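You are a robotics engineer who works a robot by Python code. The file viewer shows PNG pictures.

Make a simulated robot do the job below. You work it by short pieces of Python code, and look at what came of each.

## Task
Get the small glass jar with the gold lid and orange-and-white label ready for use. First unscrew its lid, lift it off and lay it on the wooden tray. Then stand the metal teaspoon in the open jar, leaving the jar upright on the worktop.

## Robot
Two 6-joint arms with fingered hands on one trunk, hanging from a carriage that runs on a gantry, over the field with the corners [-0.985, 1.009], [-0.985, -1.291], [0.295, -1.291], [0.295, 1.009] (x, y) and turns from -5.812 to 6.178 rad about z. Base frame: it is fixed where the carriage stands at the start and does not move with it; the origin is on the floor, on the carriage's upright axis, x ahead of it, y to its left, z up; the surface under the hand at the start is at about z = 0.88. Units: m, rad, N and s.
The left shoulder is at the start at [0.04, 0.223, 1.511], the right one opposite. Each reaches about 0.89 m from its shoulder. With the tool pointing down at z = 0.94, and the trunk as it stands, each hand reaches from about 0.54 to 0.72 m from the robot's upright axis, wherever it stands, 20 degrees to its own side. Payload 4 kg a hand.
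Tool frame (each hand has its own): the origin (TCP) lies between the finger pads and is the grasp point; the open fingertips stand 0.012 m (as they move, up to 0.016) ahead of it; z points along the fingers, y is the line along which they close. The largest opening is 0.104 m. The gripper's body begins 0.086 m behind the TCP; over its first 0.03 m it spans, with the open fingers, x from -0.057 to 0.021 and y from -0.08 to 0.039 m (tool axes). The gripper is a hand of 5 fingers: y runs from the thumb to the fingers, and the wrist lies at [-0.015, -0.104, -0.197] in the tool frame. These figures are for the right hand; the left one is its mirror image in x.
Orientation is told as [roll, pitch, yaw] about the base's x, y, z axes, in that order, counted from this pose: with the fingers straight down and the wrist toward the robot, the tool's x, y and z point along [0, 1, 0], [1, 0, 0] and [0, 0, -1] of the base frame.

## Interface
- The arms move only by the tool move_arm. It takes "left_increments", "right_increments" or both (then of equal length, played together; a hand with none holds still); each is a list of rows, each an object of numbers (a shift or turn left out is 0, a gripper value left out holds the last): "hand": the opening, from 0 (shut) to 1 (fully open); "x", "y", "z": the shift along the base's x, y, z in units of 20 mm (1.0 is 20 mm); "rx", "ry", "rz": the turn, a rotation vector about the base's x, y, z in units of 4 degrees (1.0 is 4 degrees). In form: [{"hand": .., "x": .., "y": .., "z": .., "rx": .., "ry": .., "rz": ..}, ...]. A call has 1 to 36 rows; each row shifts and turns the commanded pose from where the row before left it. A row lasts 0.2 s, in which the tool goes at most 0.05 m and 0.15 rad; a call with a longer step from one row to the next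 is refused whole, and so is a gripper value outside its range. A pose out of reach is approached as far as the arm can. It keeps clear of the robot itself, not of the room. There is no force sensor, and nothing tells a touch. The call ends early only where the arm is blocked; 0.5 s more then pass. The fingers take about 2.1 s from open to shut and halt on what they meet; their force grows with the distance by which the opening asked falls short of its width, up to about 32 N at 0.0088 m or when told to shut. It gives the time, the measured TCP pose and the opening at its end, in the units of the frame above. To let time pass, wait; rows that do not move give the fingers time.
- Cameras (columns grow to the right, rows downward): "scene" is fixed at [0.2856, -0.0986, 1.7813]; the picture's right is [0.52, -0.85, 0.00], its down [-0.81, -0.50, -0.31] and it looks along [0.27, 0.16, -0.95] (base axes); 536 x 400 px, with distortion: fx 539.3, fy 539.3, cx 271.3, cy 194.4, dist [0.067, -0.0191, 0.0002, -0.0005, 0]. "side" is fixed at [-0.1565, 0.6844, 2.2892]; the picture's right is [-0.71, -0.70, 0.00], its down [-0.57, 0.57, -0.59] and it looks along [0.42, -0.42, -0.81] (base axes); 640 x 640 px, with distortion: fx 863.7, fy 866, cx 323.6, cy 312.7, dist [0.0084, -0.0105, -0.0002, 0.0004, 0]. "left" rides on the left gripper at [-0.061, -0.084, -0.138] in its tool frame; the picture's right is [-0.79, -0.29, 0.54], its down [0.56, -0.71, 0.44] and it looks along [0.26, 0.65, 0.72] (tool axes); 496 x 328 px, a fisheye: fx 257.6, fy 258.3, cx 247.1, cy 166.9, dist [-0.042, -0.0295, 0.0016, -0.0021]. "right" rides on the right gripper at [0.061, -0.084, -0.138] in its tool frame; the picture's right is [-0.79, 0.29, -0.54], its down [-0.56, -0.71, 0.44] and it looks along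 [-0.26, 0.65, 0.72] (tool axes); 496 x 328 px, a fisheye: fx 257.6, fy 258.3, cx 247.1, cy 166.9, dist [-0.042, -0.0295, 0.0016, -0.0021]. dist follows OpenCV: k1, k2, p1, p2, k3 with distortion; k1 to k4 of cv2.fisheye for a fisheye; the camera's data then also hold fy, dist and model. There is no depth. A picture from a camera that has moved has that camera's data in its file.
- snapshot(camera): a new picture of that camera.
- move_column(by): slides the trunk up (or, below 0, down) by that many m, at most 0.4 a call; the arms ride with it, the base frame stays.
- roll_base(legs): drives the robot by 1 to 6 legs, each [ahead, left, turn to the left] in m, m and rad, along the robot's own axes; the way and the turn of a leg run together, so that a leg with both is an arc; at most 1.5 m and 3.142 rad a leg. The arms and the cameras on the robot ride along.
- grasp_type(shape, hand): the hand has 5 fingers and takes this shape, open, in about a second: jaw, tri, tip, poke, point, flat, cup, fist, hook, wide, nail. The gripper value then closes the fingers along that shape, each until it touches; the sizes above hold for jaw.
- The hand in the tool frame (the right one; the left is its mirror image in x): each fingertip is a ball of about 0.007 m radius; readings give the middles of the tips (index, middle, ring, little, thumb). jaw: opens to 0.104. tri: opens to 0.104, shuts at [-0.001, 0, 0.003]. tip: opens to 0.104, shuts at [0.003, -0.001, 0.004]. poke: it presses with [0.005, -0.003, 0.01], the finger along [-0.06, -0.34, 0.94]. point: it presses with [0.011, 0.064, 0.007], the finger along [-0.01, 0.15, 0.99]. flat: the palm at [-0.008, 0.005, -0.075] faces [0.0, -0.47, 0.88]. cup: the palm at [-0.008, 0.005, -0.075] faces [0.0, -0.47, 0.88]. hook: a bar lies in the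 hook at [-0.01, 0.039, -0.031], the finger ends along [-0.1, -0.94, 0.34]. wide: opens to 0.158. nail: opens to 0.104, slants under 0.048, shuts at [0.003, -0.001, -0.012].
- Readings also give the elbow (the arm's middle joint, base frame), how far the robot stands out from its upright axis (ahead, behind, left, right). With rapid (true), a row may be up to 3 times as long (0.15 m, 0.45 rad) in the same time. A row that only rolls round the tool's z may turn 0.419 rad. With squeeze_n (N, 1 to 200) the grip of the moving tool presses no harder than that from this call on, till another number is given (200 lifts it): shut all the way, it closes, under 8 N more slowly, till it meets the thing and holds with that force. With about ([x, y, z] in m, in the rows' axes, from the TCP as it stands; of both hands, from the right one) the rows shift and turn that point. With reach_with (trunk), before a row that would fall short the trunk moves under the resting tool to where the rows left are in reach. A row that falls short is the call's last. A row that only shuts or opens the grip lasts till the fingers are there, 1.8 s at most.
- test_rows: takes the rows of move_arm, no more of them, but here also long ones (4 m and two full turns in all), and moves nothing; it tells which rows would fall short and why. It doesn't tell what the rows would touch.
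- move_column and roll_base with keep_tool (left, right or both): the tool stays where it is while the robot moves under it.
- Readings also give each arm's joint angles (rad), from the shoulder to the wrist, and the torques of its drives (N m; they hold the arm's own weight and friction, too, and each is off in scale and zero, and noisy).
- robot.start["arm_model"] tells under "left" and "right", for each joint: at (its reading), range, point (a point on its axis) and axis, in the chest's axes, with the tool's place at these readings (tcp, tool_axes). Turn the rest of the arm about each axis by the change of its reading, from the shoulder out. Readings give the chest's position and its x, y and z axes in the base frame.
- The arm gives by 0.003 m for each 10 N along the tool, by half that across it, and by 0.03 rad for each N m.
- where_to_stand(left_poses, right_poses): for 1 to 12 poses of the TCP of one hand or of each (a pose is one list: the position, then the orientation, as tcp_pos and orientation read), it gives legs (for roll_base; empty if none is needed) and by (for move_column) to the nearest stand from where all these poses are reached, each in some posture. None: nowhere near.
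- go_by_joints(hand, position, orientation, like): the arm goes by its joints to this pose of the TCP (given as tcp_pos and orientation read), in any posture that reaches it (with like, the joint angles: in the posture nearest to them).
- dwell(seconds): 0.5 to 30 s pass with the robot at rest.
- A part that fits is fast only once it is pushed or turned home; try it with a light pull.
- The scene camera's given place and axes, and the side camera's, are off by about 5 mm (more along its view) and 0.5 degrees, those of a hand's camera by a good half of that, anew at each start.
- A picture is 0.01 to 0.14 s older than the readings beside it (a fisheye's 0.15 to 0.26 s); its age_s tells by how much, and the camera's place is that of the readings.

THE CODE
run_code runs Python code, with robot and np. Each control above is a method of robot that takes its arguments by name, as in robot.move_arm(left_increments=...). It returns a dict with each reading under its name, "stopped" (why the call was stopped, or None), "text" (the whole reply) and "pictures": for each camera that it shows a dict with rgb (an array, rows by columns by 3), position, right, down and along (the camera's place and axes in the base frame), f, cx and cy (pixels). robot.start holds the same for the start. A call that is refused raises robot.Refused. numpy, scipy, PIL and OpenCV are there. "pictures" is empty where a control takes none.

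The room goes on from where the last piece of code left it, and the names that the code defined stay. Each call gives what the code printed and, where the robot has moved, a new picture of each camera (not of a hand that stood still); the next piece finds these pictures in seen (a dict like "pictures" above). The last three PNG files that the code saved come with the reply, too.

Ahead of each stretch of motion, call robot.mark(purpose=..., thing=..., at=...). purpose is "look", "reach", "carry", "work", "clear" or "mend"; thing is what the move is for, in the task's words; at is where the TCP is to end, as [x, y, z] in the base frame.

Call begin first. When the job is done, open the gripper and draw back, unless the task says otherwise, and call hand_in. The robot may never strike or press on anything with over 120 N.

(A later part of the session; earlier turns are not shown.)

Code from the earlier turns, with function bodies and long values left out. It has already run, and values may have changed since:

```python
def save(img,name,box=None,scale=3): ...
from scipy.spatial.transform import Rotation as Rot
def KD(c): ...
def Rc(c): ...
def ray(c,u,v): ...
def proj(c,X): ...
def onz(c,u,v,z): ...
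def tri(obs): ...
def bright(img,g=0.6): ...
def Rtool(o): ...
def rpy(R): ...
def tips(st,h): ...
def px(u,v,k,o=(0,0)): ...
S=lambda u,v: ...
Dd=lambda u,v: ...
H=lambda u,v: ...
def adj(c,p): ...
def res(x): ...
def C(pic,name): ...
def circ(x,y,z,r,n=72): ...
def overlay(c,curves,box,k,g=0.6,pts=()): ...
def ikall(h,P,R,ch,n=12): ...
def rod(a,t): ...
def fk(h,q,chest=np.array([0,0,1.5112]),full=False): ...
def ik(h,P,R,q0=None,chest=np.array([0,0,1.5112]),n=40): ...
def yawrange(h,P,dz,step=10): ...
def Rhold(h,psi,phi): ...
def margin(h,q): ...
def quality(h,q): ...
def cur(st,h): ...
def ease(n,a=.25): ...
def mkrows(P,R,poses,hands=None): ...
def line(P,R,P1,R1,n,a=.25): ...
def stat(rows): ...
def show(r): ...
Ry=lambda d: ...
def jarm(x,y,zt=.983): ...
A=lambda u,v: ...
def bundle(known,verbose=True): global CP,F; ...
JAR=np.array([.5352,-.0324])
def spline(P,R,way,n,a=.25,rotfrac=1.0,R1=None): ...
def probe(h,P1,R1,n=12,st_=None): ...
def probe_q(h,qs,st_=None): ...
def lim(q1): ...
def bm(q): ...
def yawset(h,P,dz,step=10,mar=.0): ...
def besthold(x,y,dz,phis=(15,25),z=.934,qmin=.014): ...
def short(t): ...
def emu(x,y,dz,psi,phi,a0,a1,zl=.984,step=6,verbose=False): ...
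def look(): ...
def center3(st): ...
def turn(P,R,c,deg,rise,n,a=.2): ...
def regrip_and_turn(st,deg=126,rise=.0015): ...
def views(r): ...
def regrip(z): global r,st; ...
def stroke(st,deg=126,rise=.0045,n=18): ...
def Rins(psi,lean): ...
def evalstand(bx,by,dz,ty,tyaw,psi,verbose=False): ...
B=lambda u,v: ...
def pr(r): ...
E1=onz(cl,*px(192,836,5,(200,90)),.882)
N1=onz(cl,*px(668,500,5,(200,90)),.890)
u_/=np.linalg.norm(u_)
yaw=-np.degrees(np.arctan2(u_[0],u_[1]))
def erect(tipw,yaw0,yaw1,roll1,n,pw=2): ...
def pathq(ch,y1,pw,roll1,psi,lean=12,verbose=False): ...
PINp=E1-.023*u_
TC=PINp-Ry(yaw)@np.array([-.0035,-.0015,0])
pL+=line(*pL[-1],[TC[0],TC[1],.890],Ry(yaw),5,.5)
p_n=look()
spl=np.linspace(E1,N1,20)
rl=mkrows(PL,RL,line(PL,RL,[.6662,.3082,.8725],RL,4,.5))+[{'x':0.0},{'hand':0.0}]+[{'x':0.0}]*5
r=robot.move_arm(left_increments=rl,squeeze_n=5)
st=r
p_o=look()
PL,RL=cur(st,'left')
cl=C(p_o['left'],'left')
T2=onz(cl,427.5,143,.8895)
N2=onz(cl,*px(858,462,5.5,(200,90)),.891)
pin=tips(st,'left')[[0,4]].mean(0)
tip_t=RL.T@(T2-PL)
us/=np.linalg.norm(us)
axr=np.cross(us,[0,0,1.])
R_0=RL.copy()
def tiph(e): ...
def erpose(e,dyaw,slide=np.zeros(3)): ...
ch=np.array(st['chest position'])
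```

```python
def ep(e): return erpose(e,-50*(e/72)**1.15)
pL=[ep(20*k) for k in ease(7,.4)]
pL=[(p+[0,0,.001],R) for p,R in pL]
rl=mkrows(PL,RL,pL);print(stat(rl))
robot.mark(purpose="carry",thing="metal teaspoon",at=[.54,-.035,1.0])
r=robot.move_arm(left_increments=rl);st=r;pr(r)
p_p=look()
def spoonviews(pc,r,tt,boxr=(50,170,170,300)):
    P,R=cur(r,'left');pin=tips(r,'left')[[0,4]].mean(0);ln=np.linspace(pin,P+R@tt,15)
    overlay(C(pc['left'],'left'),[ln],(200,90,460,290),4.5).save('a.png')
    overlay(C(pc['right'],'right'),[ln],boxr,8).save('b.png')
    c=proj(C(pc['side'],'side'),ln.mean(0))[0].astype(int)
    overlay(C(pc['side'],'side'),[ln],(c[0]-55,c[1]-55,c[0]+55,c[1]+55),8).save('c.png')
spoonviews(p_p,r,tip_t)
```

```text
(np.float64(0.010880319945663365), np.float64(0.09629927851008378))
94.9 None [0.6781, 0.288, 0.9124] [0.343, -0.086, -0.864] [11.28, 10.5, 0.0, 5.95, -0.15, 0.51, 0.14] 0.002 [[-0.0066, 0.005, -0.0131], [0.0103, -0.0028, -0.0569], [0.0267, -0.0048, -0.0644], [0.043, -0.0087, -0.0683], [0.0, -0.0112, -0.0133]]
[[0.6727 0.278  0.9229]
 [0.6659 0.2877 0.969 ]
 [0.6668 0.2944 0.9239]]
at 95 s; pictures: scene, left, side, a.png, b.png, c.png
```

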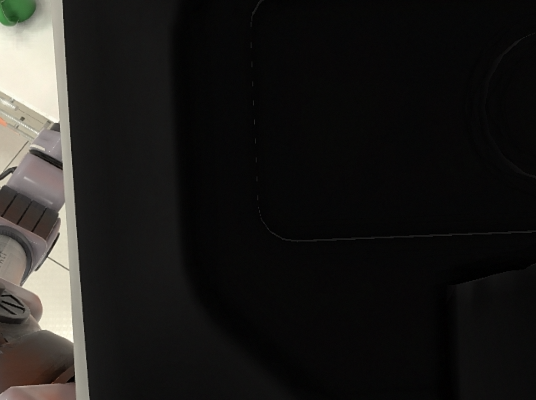

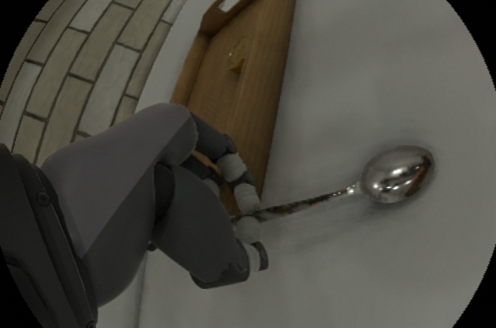

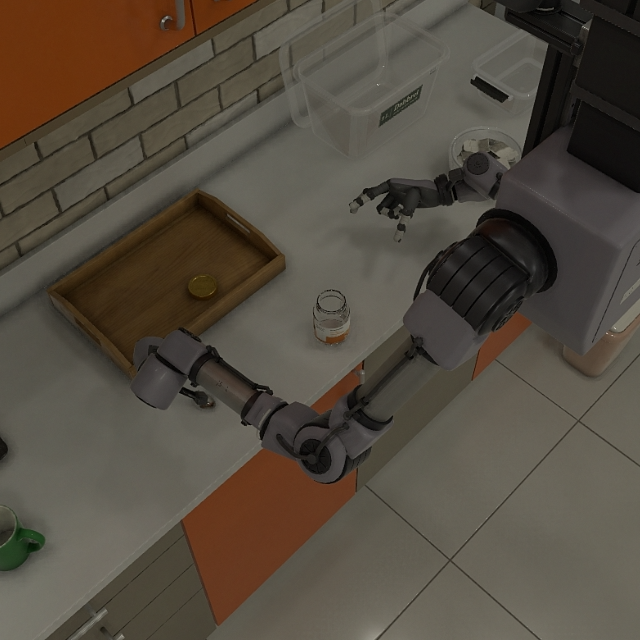

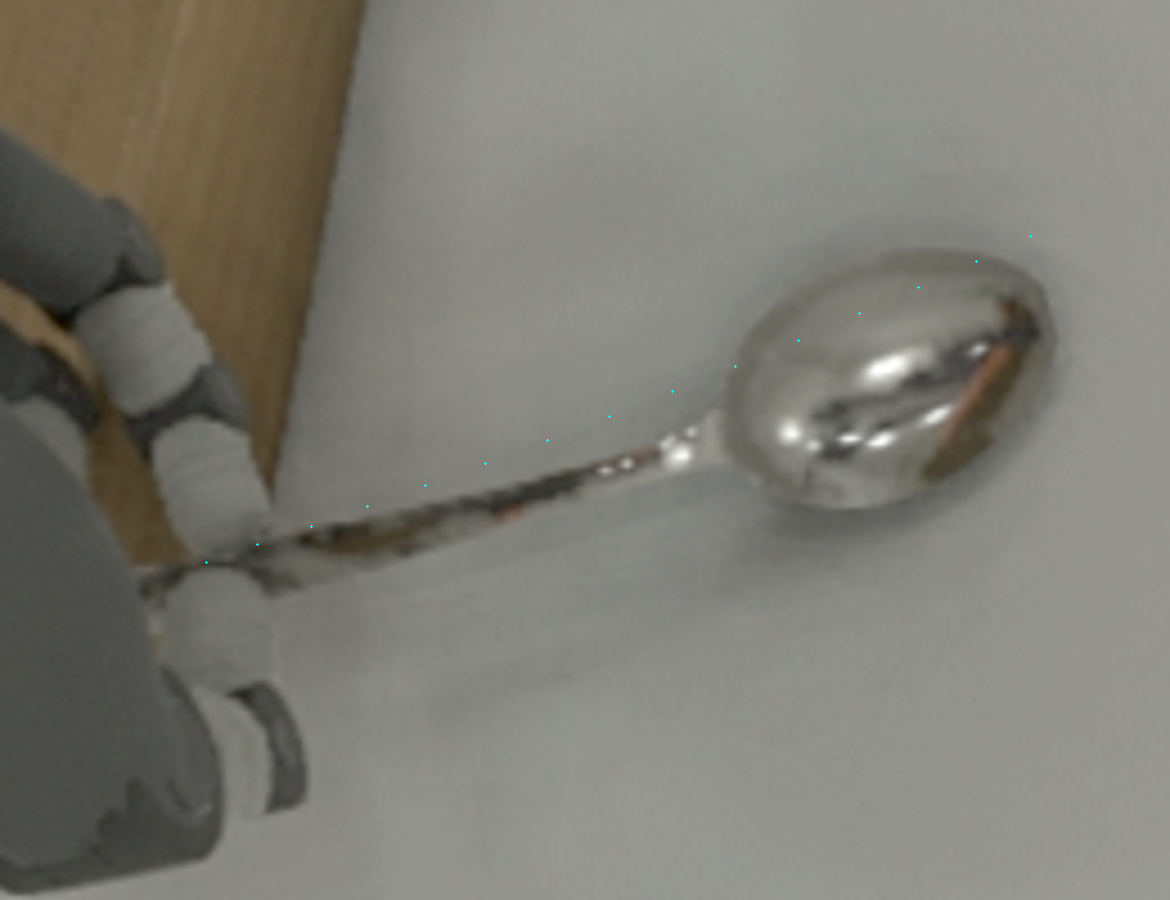

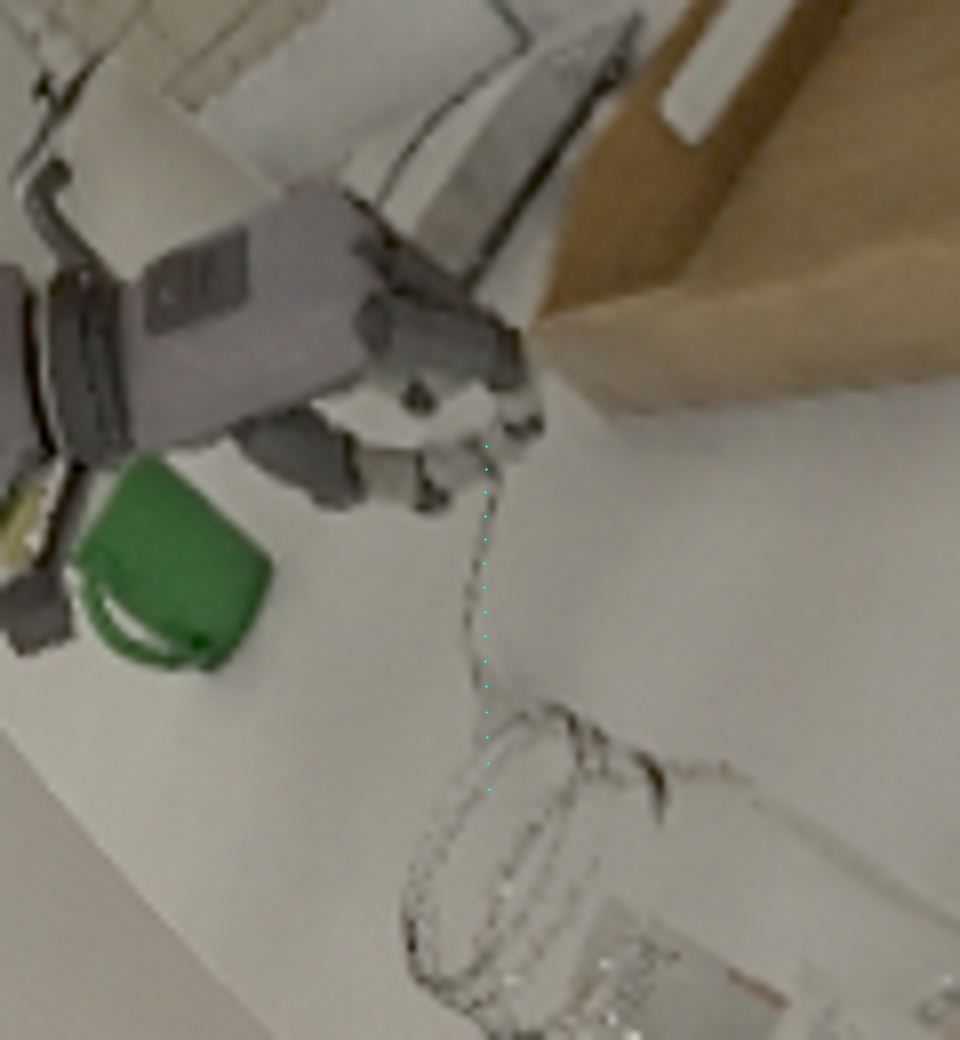

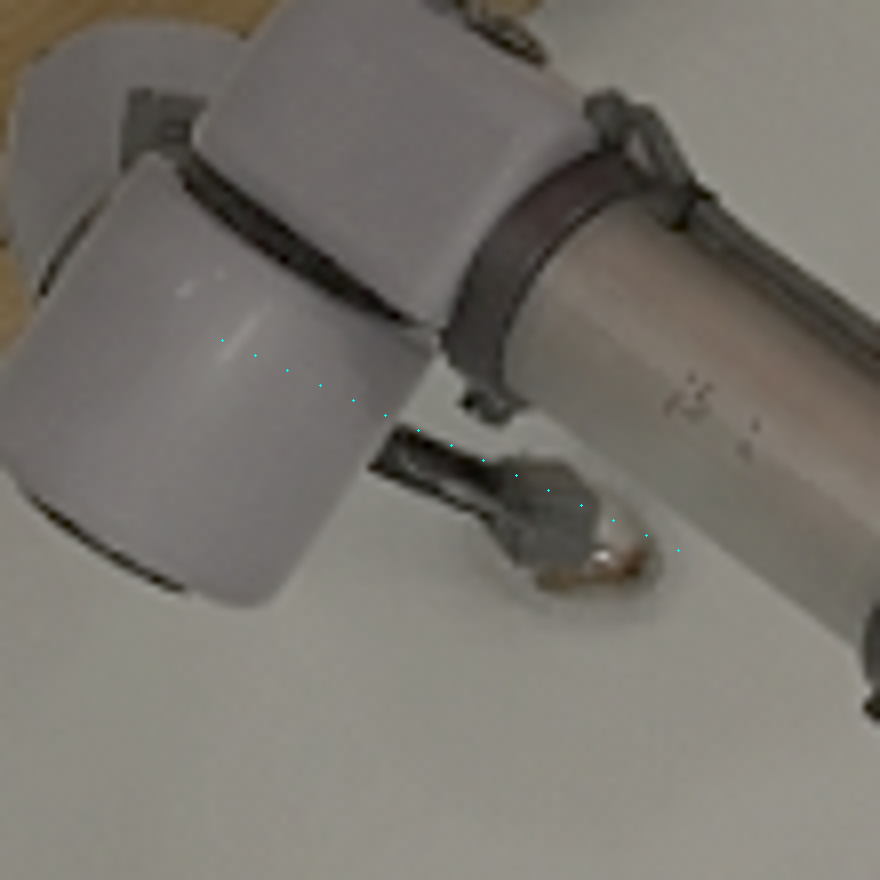

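```python
def tipfrom(pc,r,uv,L=.116):
    cl=C(pc['left'],'left');o,d=ray(cl,*uv);pin=tips(r,'left')[[0,4]].mean(0)
    b=(o-pin)@d;c_=(o-pin)@(o-pin)-L*L;t=-b+np.sqrt(max(0,b*b-c_));return o+d*t,pin
uv=px(1050,300,4.5,(200,90))
T3,pin=tipfrom(p_p,st,uv);print(T3,pin,onz(C(p_p['left'],'left'),*uv,.884))
c=proj(C(p_p['side'],'side'),np.linspace(pin,cur(st,'left')[0]+cur(st,'left')[1]@tip_t,15).mean(0))[0].astype(int)
print(tri([(C(p_p['left'],'left'),*uv),(C(p_p['side'],'side'),*px(655,570,8,(c[0]-55,c[1]-55)))]))
PL,RL=cur(st,'left');T3=onz(C(p_p['left'],'left'),*uv,.8845);print(np.linalg.norm(T3-pin))
tip_t=RL.T@(T3-PL);print(tip_t)
us=(pin-T3)*[1,1,0];us/=np.linalg.norm(us);axr=np.cross(us,[0,0,1.]);e0=np.degrees(np.arcsin((pin-T3)[2]/np.linalg.norm(pin-T3)));print(e0,np.degrees(np.arctan2(us[0],us[1])))
R_0=RL.copy()
def ep(e,dy=-32,e1=62):
    k=(e-e0)/(e1-e0)
    R=Rot.from_euler('z',dy*k,degrees=True).as_matrix()@Rot.from_rotvec(axr*np.radians(e-e0)).as_matrix()@R_0
    return np.r_[T3[:2],T3[2]+(.8835-T3[2])*min(1,2*k)+.002*k*k]-R@tip_t,R
pL=[ep(e0+(62-e0)*k) for k in ease(10,.25)]
q=st['left_joint angles']
for p,R in pL:
    q,e=ik('left',p,R,q,ch);print('  ',p,round(e,4),q.round(2),round(bm(q),2),round(quality('left',q),3),np.degrees(rpy(R)).round())
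rl=mkrows(PL,RL,pL);print(stat(rl));print(short(robot.test_rows(left_increments=rl)['text']))
```

```text
[0.5684 0.2448 0.885 ] [0.6697 0.2862 0.9234] [0.5686 0.2445 0.884 ]
(array([0.5666, 0.2472, 0.8933]), [0.0006, 0.0006])
0.11614370234590944
[-0.1133 -0.0405 -0.0144]
19.575161994532433 67.68980513670122
   [0.6782 0.2862 0.9146] 0.0001 [ 0.15  0.54  0.    1.41  1.04 -0.92 -1.24] 0.75 0.071 [ 21.  -5. -50.]
   [0.6781 0.2807 0.9213] 0.0 [ 0.12  0.55  0.    1.46  1.07 -0.89 -1.29] 0.76 0.069 [ 24.  -6. -53.]
   [0.6764 0.2715 0.9322] 0.0 [ 0.07  0.58  0.    1.52  1.14 -0.84 -1.4 ] 0.79 0.064 [ 29.  -8. -58.]
   [0.673  0.2625 0.9427] 0.0 [ 0.01  0.61  0.    1.58  1.25 -0.78 -1.53] 0.83 0.058 [ 35. -10. -63.]
   [0.6678 0.2541 0.9527] 0.0 [-0.04  0.65  0.    1.61  1.4  -0.72 -1.7 ] 0.87 0.052 [ 40. -11. -68.]
   [0.6611 0.2465 0.9623] 0.0001 [-0.08  0.7   0.    1.63  1.59 -0.68 -1.91] 0.92 0.047 [ 46. -13. -74.]
   [0.653  0.24   0.9713] 0.0001 [-0.11  0.75  0.    1.62  1.84 -0.67 -2.17] 0.97 0.046 [ 51. -14. -79.]
   [0.6436 0.2348 0.9796] 0.0001 [-0.13  0.79  0.    1.58  2.09 -0.71 -2.44] 1.01 0.051 [ 57. -15. -85.]
   [0.6375 0.2324 0.9842] 0.0 [-0.14  0.8   0.    1.54  2.22 -0.76 -2.59] 1.02 0.057 [ 60. -16. -88.]
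   [0.6354 0.2317 0.9856] 0.0 [-0.14  0.81  0.    1.53  2.26 -0.78 -2.64] 1.03 0.06 [ 61. -16. -89.]
(np.float64(0.014335701972348616), np.float64(0.12201809877694379))
every row is in reach
at 95 s; pictures: scene, side
```

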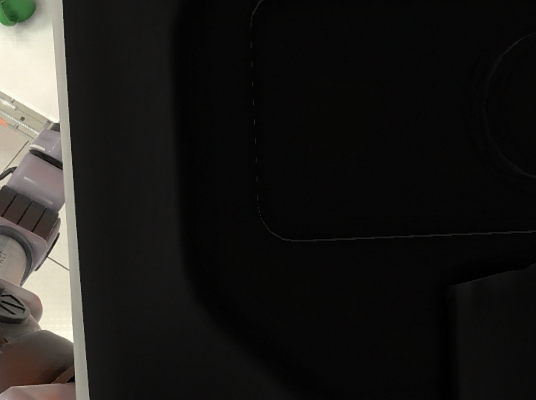

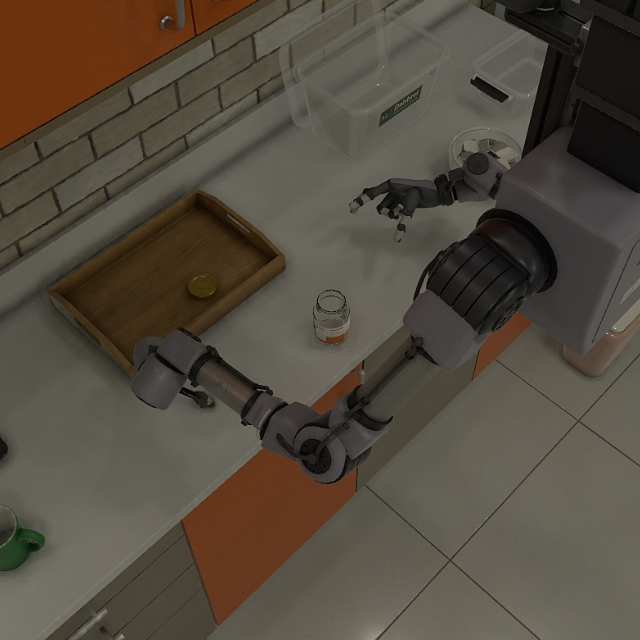

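```python
r=robot.move_arm(left_increments=rl);st=r;pr(r)
p_q=look();spoonviews(p_q,r,tip_t,(30,170,160,310))
```

```text
97.3 None [0.636, 0.23, 0.9854] [1.068, -0.276, -1.559] [7.89, 12.88, -0.12, 4.51, 0.67, 0.01, 0.21] 0.0008 [[-0.0063, 0.0056, -0.012], [0.0103, -0.0028, -0.0569], [0.0267, -0.0048, -0.0644], [0.043, -0.0087, -0.0683], [0.0, -0.0112, -0.0133]]
[[0.6225 0.2245 0.9872]
 [0.591  0.2421 1.0197]
 [0.6242 0.2424 0.9885]]
at 97 s; pictures: scene, left, side, a.png, b.png, c.png
```

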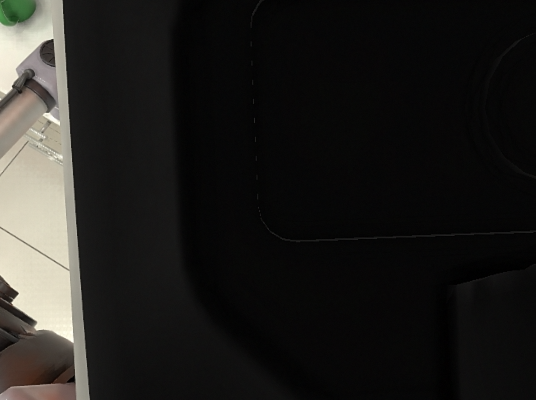

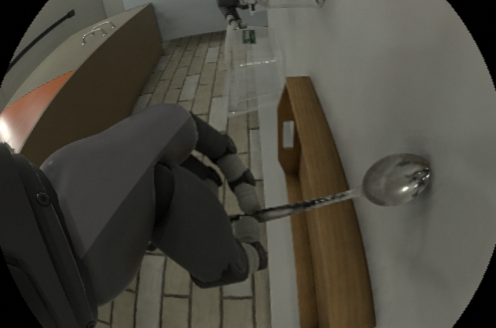

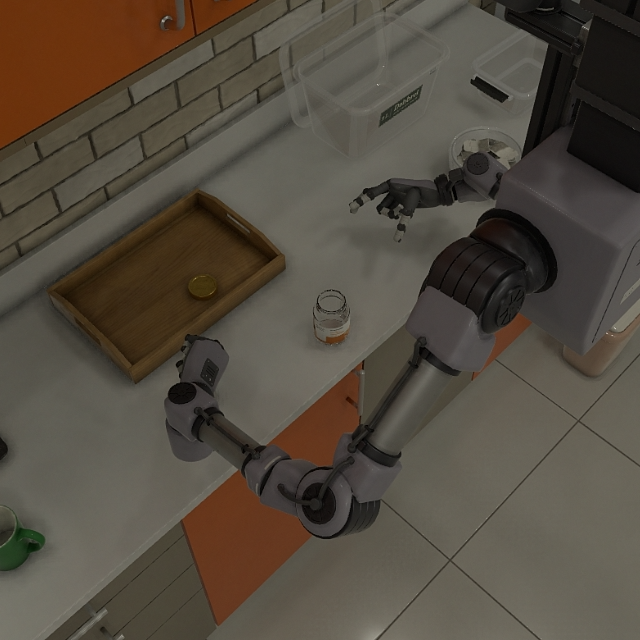

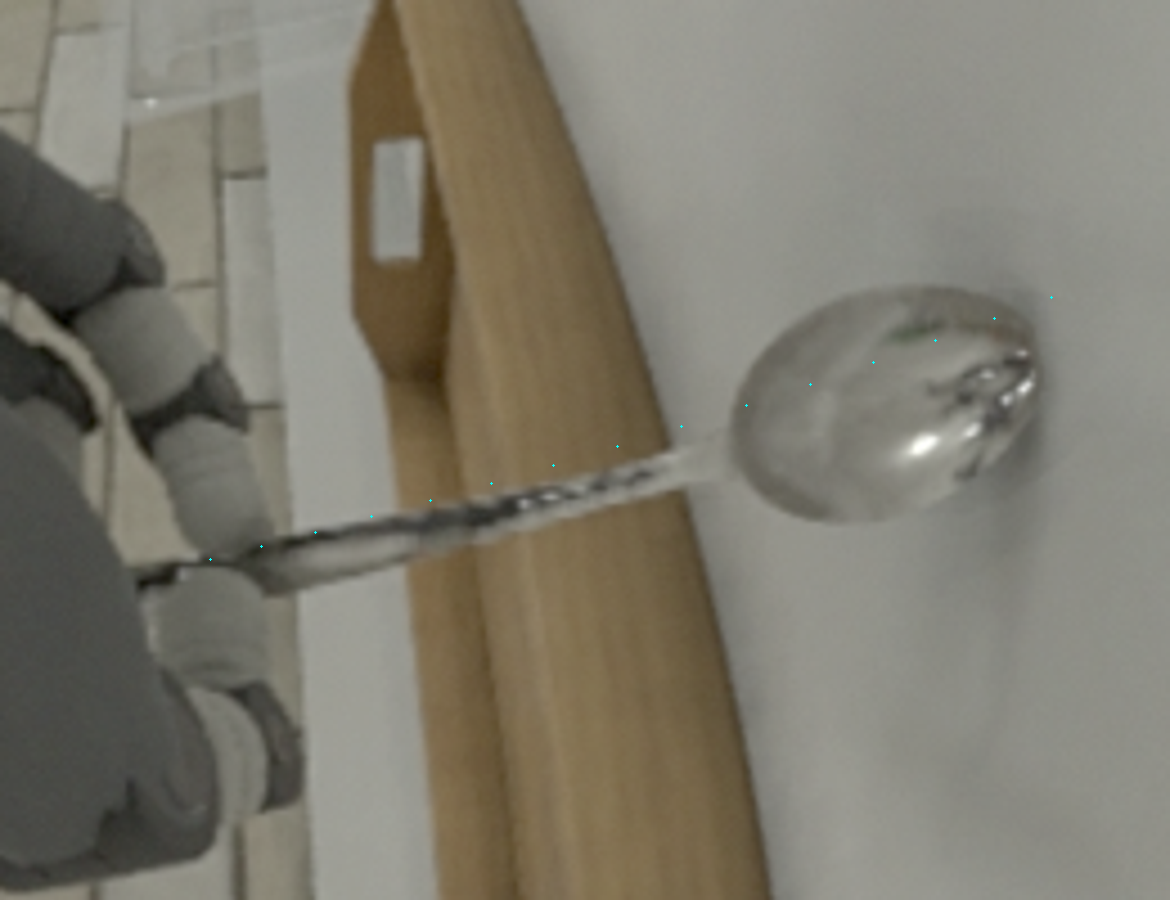

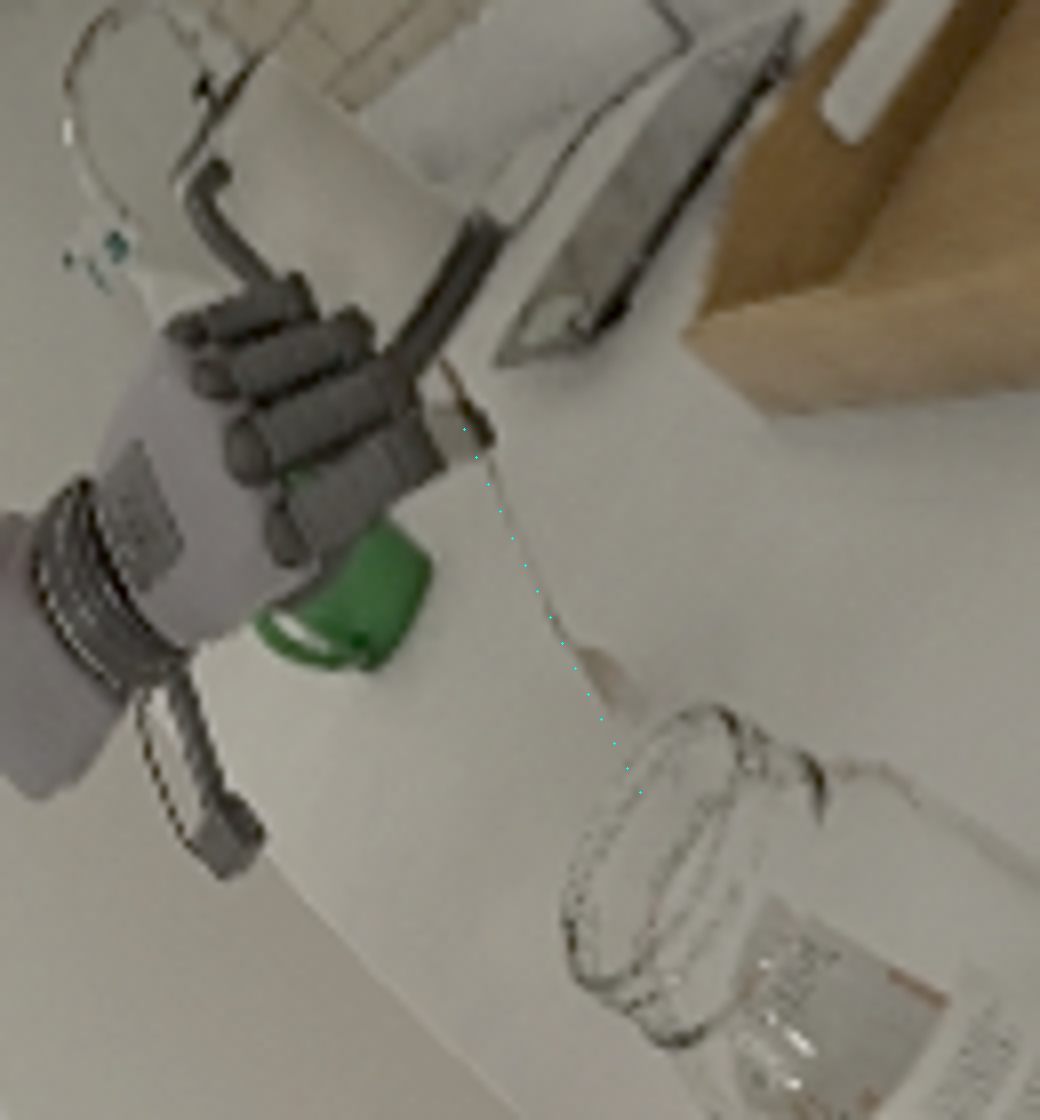

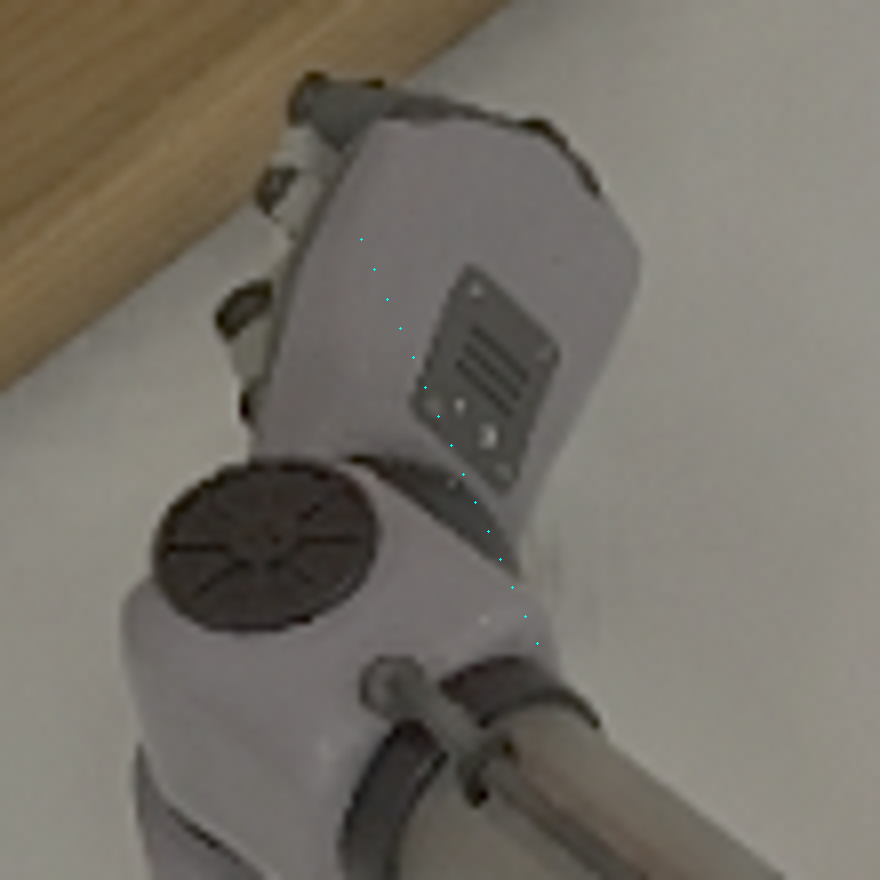

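```python
PL,RL=cur(st,'left')
uv=px(1038,358,4.5,(200,90))
T4,pin=tipfrom(p_q,st,uv);print(T4,pin,onz(C(p_q['left'],'left'),*uv,.881))
print('elev',np.degrees(np.arcsin((pin-T4)[2]/.116)),RL.T@(T4-pin)/.116)
# rim of the jar, from the side camera
save(bright(p_q['side']['rgb']),'c.png',(300,280,365,355),12)
def jaro(x,y): return [circ(x,y,.983,.0265),circ(x,y,.95,.035),circ(x,y,.884,.033)]
overlay(C(p_q['side'],'side'),jaro(*JAR),(300,280,365,355),12).save('c.png')
overlay(C(p_q['right'],'right'),jaro(*JAR),(90,245,200,328),10).save('b.png')
pin_t=np.array([-.003,-.003,-.0125])
RJ=Rtool(np.radians([72,-19,-105]))
fj=RJ[:,2]*[1,1,0];fj/=np.linalg.norm(fj);print(fj)
TOP=np.r_[JAR,1.125]
pin0=PL+RL@pin_t
pp=spline(pin0,RL,[pin0+(T4-pin0)*[.55,.55,0]+[0,0,.013],[.588,.215,1.035],[.555,.085,1.113],TOP],20,.3,.8,RJ)
pL=[(p-R@pin_t,R) for p,R in pp]
q=st['left_joint angles']
for (p,R),(pq,_) in zip(pL,pp):
    q,e=ik('left',p,R,q,ch);print('  ',pq,round(e,4),q.round(2),round(bm(q),2),round(quality('left',q),3))
for dz_ in(-.06,-.125):
    q,e=ik('left',pL[-1][0]+[0,0,dz_],RJ,q,ch);print(round(e,4),q.round(2),round(bm(q),2),round(quality('left',q),3),fk('left',q,ch,True)[2][[3,5]])
rl=mkrows(PL,RL,pL);print(stat(rl))
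print(short(robot.test_rows(left_increments=rl+[{'z':-1.5}]*4+[{'x':1,'z':-.3}])['text']))
```

```text
[0.5818 0.2418 0.8799] [0.6234 0.2335 0.9878] [0.5806 0.2426 0.881 ]
elev 68.55732526944087 [-0.9389 -0.3266  0.1082]
[ 0.9333 -0.359  -0.    ]
   [0.6214 0.2345 0.9886] 0.0 [-0.14  0.81  0.    1.54  2.26 -0.77 -2.64] 1.03 0.06
   [0.6149 0.2364 0.9912] 0.0002 [-0.16  0.84  0.    1.55  2.3  -0.77 -2.66] 1.06 0.061
   [0.6057 0.2379 0.9962] 0.0 [-0.2   0.87  0.    1.56  2.37 -0.77 -2.7 ] 1.09 0.063
   [0.5981 0.2373 1.0049] 0.0 [-0.23  0.91  0.    1.59  2.44 -0.76 -2.74] 1.13 0.065
   [0.5925 0.228  1.0203] 0.0 [-0.27  0.96  0.    1.65  2.5  -0.72 -2.76] 1.18 0.064
   [0.587  0.2125 1.0376] 0.0 [-0.31  1.    0.    1.73  2.56 -0.67 -2.78] 1.22 0.059
   [0.581  0.1953 1.0535] 0.0 [-0.34  1.04  0.    1.8   2.62 -0.63 -2.81] 1.26 0.054
   [0.5754 0.1761 1.069 ] 0.0 [-0.37  1.08  0.    1.87  2.66 -0.58 -2.84] 1.3 0.048
   [0.5701 0.1552 1.0834] 0.0 [-0.39  1.1   0.    1.95  2.68 -0.53 -2.85] 1.32 0.043
   [0.5651 0.1332 1.096 ] 0.0 [-0.4   1.1   0.    2.02  2.66 -0.49 -2.83] 1.32 0.038
   [0.5603 0.1107 1.1059] 0.0 [-0.4   1.07  0.    2.1   2.57 -0.45 -2.76] 1.29 0.033
   [0.5556 0.0881 1.1124] 0.0001 [-0.4   1.01  0.    2.17  2.4  -0.43 -2.63] 1.23 0.028
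   [0.5512 0.0655 1.1163] 0.0001 [-0.4   0.91  0.    2.24  2.17 -0.45 -2.46] 1.13 0.026
   [0.5469 0.042  1.1198] 0.0001 [-0.4   0.78  0.    2.29  1.94 -0.51 -2.32] 1.0 0.029
   [0.5431 0.0199 1.1223] 0.0002 [-0.39  0.63  0.    2.34  1.72 -0.6  -2.19] 0.85 0.036
   [0.5401 0.0014 1.1238] 0.0001 [-0.39  0.49  0.    2.37  1.57 -0.69 -2.12] 0.71 0.043
   [ 0.5379 -0.0133  1.1246] 0.0 [-0.38  0.39  0.    2.39  1.48 -0.77 -2.09] 0.61 0.048
   [ 0.5364 -0.0239  1.1249] 0.0 [-0.38  0.31  0.    2.4   1.42 -0.83 -2.08] 0.53 0.051
   [ 0.5355 -0.0303  1.125 ] 0.0002 [-0.38  0.27  0.    2.4   1.39 -0.87 -2.08] 0.49 0.052
   [ 0.5352 -0.0324  1.125 ] 0.0 [-0.38  0.25  0.    2.4   1.38 -0.88 -2.08] 0.47 0.053
0.0001 [-0.39  0.23  0.    2.23  1.52 -0.87 -2.32] 0.45 0.055 [[0.0804 0.1511 1.1115]
 [0.4019 0.1277 1.1022]]
0.0001 [-0.37  0.21  0.    2.02  1.66 -0.89 -2.57] 0.43 0.058 [[0.0876 0.1434 1.1075]
 [0.4019 0.1277 1.0372]]
(np.float64(0.02625070638744794), np.float64(0.02563274166553352))
every row is in reach
at 97 s; pictures: scene, side, c.png, b.png
```

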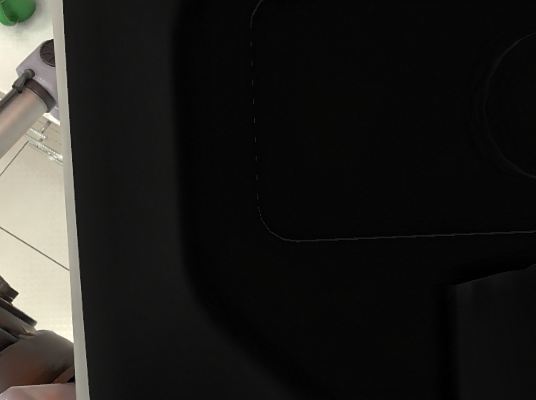

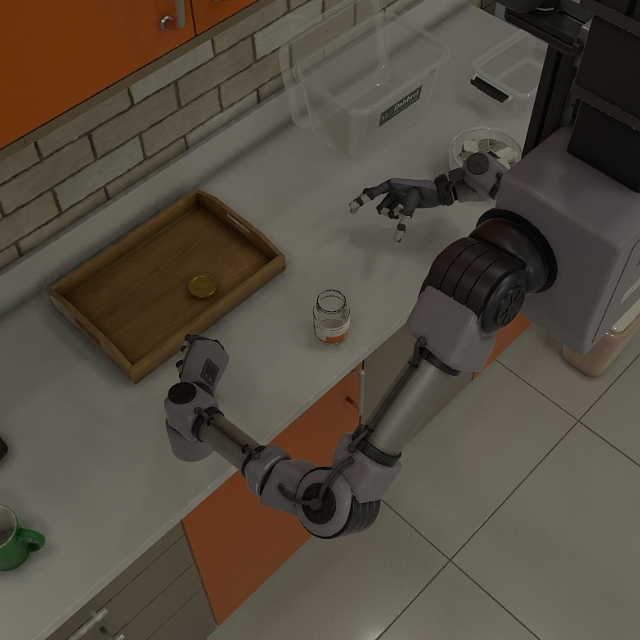

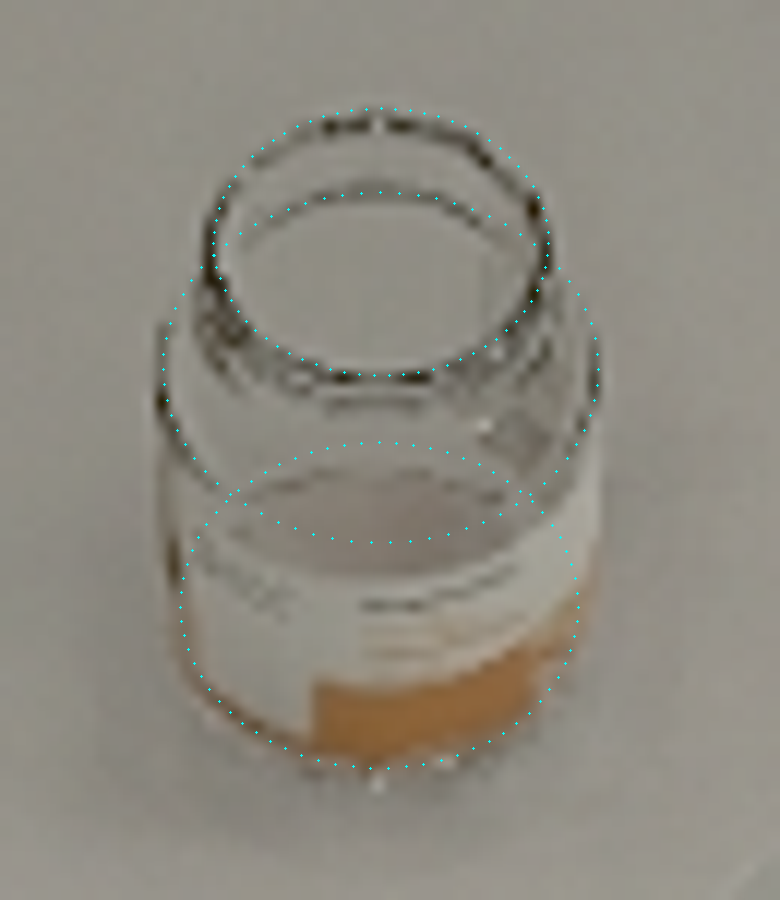

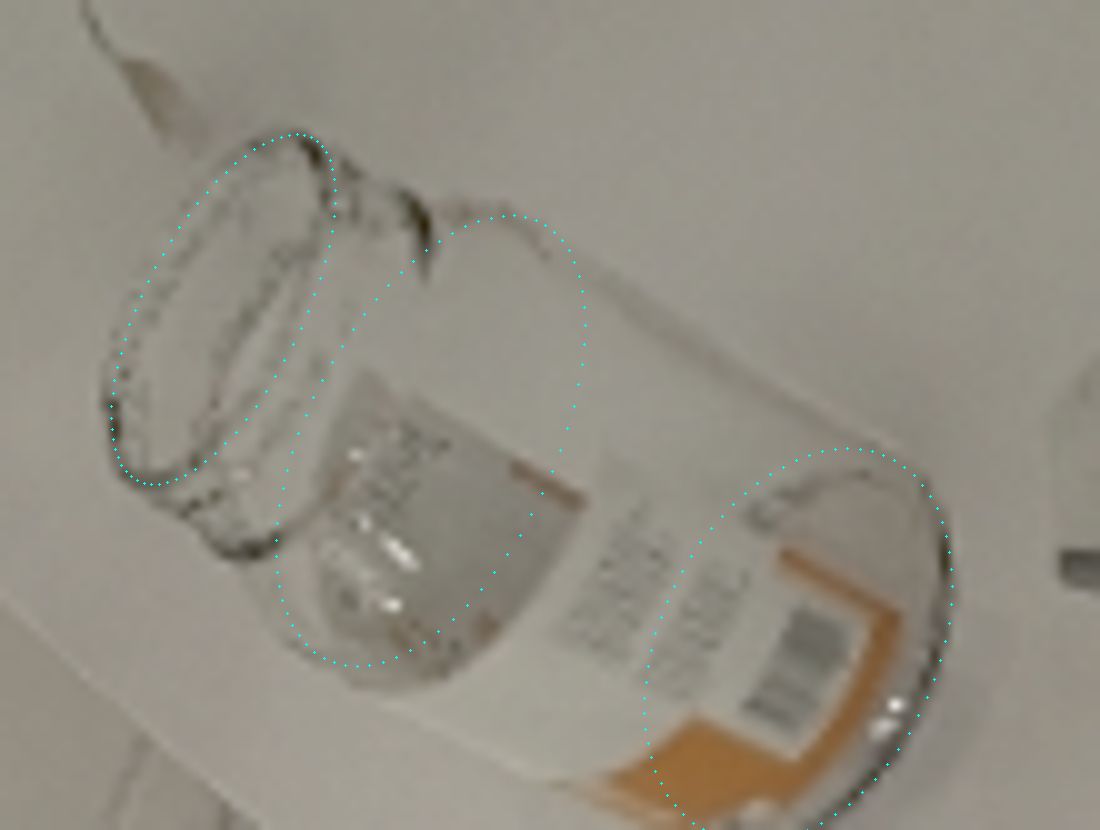

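```python
RJ=Rtool(np.radians([72,-19,-112]))
fj=RJ[:,2]*[1,1,0];fj/=np.linalg.norm(fj)
n=20;uu=ease(n,.3);o0=np.degrees(rpy(RL))
pp=spline(pin0,RL,[pin0+(T4-pin0)*[.55,.55,0]+[0,0,.014],[.588,.215,1.035],[.555,.085,1.110],TOP-[0,0,.005]],n,.3)
pL=[]
for (p,_),k in zip(pp,uu):
    R=Rtool(np.radians([o0[0]+(72-o0[0])*k,o0[1]+(-19-o0[1])*min(1,2*k),o0[2]+(-112-o0[2])*min(1,k/.55)]))
    pL.append((p-R@pin_t,R))
q=st['left_joint angles']
for (p,R),(pq,_) in zip(pL,pp):
    q,e=ik('left',p,R,q,ch);print('  ',pq,round(e,4),q.round(2),round(quality('left',q),3))
rl=mkrows(PL,RL,pL);print(stat(rl))
t=robot.test_rows(left_increments=rl+[{'z':-1.5}]*4+[{'x':1,'z':-.3}])['text'];print(short(t))
if 'every row' in t:
    robot.mark(purpose="carry",thing="metal teaspoon",at=(pL[-1][0]-[0,0,.118]).round(4).tolist())
    r=robot.move_arm(left_increments=rl);st=r;pr(r)
    p_r=look();pin=tips(r,'left')[[0,4]].mean(0);ln=np.linspace(pin,pin-[0,0,.116],15)
    overlay(C(p_r['left'],'left'),[ln,circ(*JAR,.983,.0265)],(200,60,496,300),4).save('a.png')
    overlay(C(p_r['right'],'right'),[ln,circ(*JAR,.983,.0265)],(0,150,200,328),6).save('b.png')
    overlay(C(p_r['side'],'side'),[ln,circ(*JAR,.983,.0265)],(280,230,400,360),8).save('c.png')
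```

```text
[0.6214 0.2345 0.9887] 0.0 [-0.14  0.81  0.    1.54  2.26 -0.78 -2.64] 0.06
   [0.6152 0.2364 0.9914] 0.0002 [-0.16  0.84  0.    1.54  2.3  -0.79 -2.66] 0.062
   [0.6061 0.2379 0.9967] 0.0 [-0.19  0.87  0.    1.55  2.36 -0.8  -2.7 ] 0.065
   [0.5983 0.2375 1.0054] 0.0 [-0.21  0.91  0.    1.57  2.42 -0.81 -2.73] 0.069
   [0.5926 0.2282 1.0205] 0.0 [-0.23  0.95  0.    1.61  2.46 -0.81 -2.74] 0.071
   [0.587  0.2125 1.0374] 0.0 [-0.26  0.98  0.    1.68  2.5  -0.8  -2.74] 0.07
   [0.581  0.1952 1.053 ] 0.0 [-0.28  1.01  0.    1.74  2.52 -0.8  -2.74] 0.067
   [0.5754 0.1758 1.0681] 0.0 [-0.29  1.03  0.    1.8   2.53 -0.79 -2.73] 0.064
   [0.57   0.1549 1.0822] 0.0 [-0.29  1.04  0.    1.86  2.52 -0.79 -2.7 ] 0.062
   [0.565  0.1328 1.0943] 0.0 [-0.28  1.03  0.    1.92  2.49 -0.79 -2.66] 0.061
   [0.5602 0.1103 1.1036] 0.0 [-0.28  1.01  0.    1.99  2.43 -0.77 -2.61] 0.059
   [0.5555 0.0877 1.1096] 0.0 [-0.3   0.97  0.    2.07  2.35 -0.72 -2.55] 0.053
   [0.5511 0.065  1.1129] 0.0 [-0.31  0.9   0.    2.14  2.22 -0.69 -2.46] 0.048
   [0.5468 0.0416 1.1157] 0.0 [-0.32  0.81  0.    2.21  2.05 -0.69 -2.36] 0.045
   [0.543  0.0196 1.1178] 0.0 [-0.32  0.69  0.    2.26  1.89 -0.73 -2.26] 0.045
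   [0.5401 0.0012 1.1191] 0.0 [-0.32  0.58  0.    2.29  1.76 -0.78 -2.2 ] 0.048
   [ 0.5379 -0.0134  1.1197] 0.0 [-0.32  0.49  0.    2.32  1.66 -0.83 -2.17] 0.051
   [ 0.5364 -0.0239  1.1199] 0.0 [-0.32  0.42  0.    2.33  1.6  -0.87 -2.15] 0.053
   [ 0.5355 -0.0303  1.12  ] 0.0002 [-0.32  0.38  0.    2.33  1.57 -0.9  -2.15] 0.054
   [ 0.5352 -0.0324  1.12  ] 0.0 [-0.32  0.36  0.    2.34  1.56 -0.91 -2.15] 0.055
(np.float64(0.026400432186613917), np.float64(0.049719971355272854))
every row is in reach
101.6 None [0.545, -0.0408, 1.119] [1.26, -0.333, -1.959] [3.72, 3.88, 0.09, 6.87, 0.48, 0.56, 0.17] 0.0004 [[-0.0063, 0.0056, -0.012], [0.0103, -0.0028, -0.0569], [0.0267, -0.0048, -0.0644], [0.043, -0.0087, -0.0683], [0.0001, -0.01, -0.0127]]
[[ 0.5304 -0.0413  1.1186]
 [ 0.5021 -0.0108  1.1438]
 [ 0.5379 -0.0263  1.1195]]
at 102 s; pictures: scene, left, side, a.png, b.png, c.png
```

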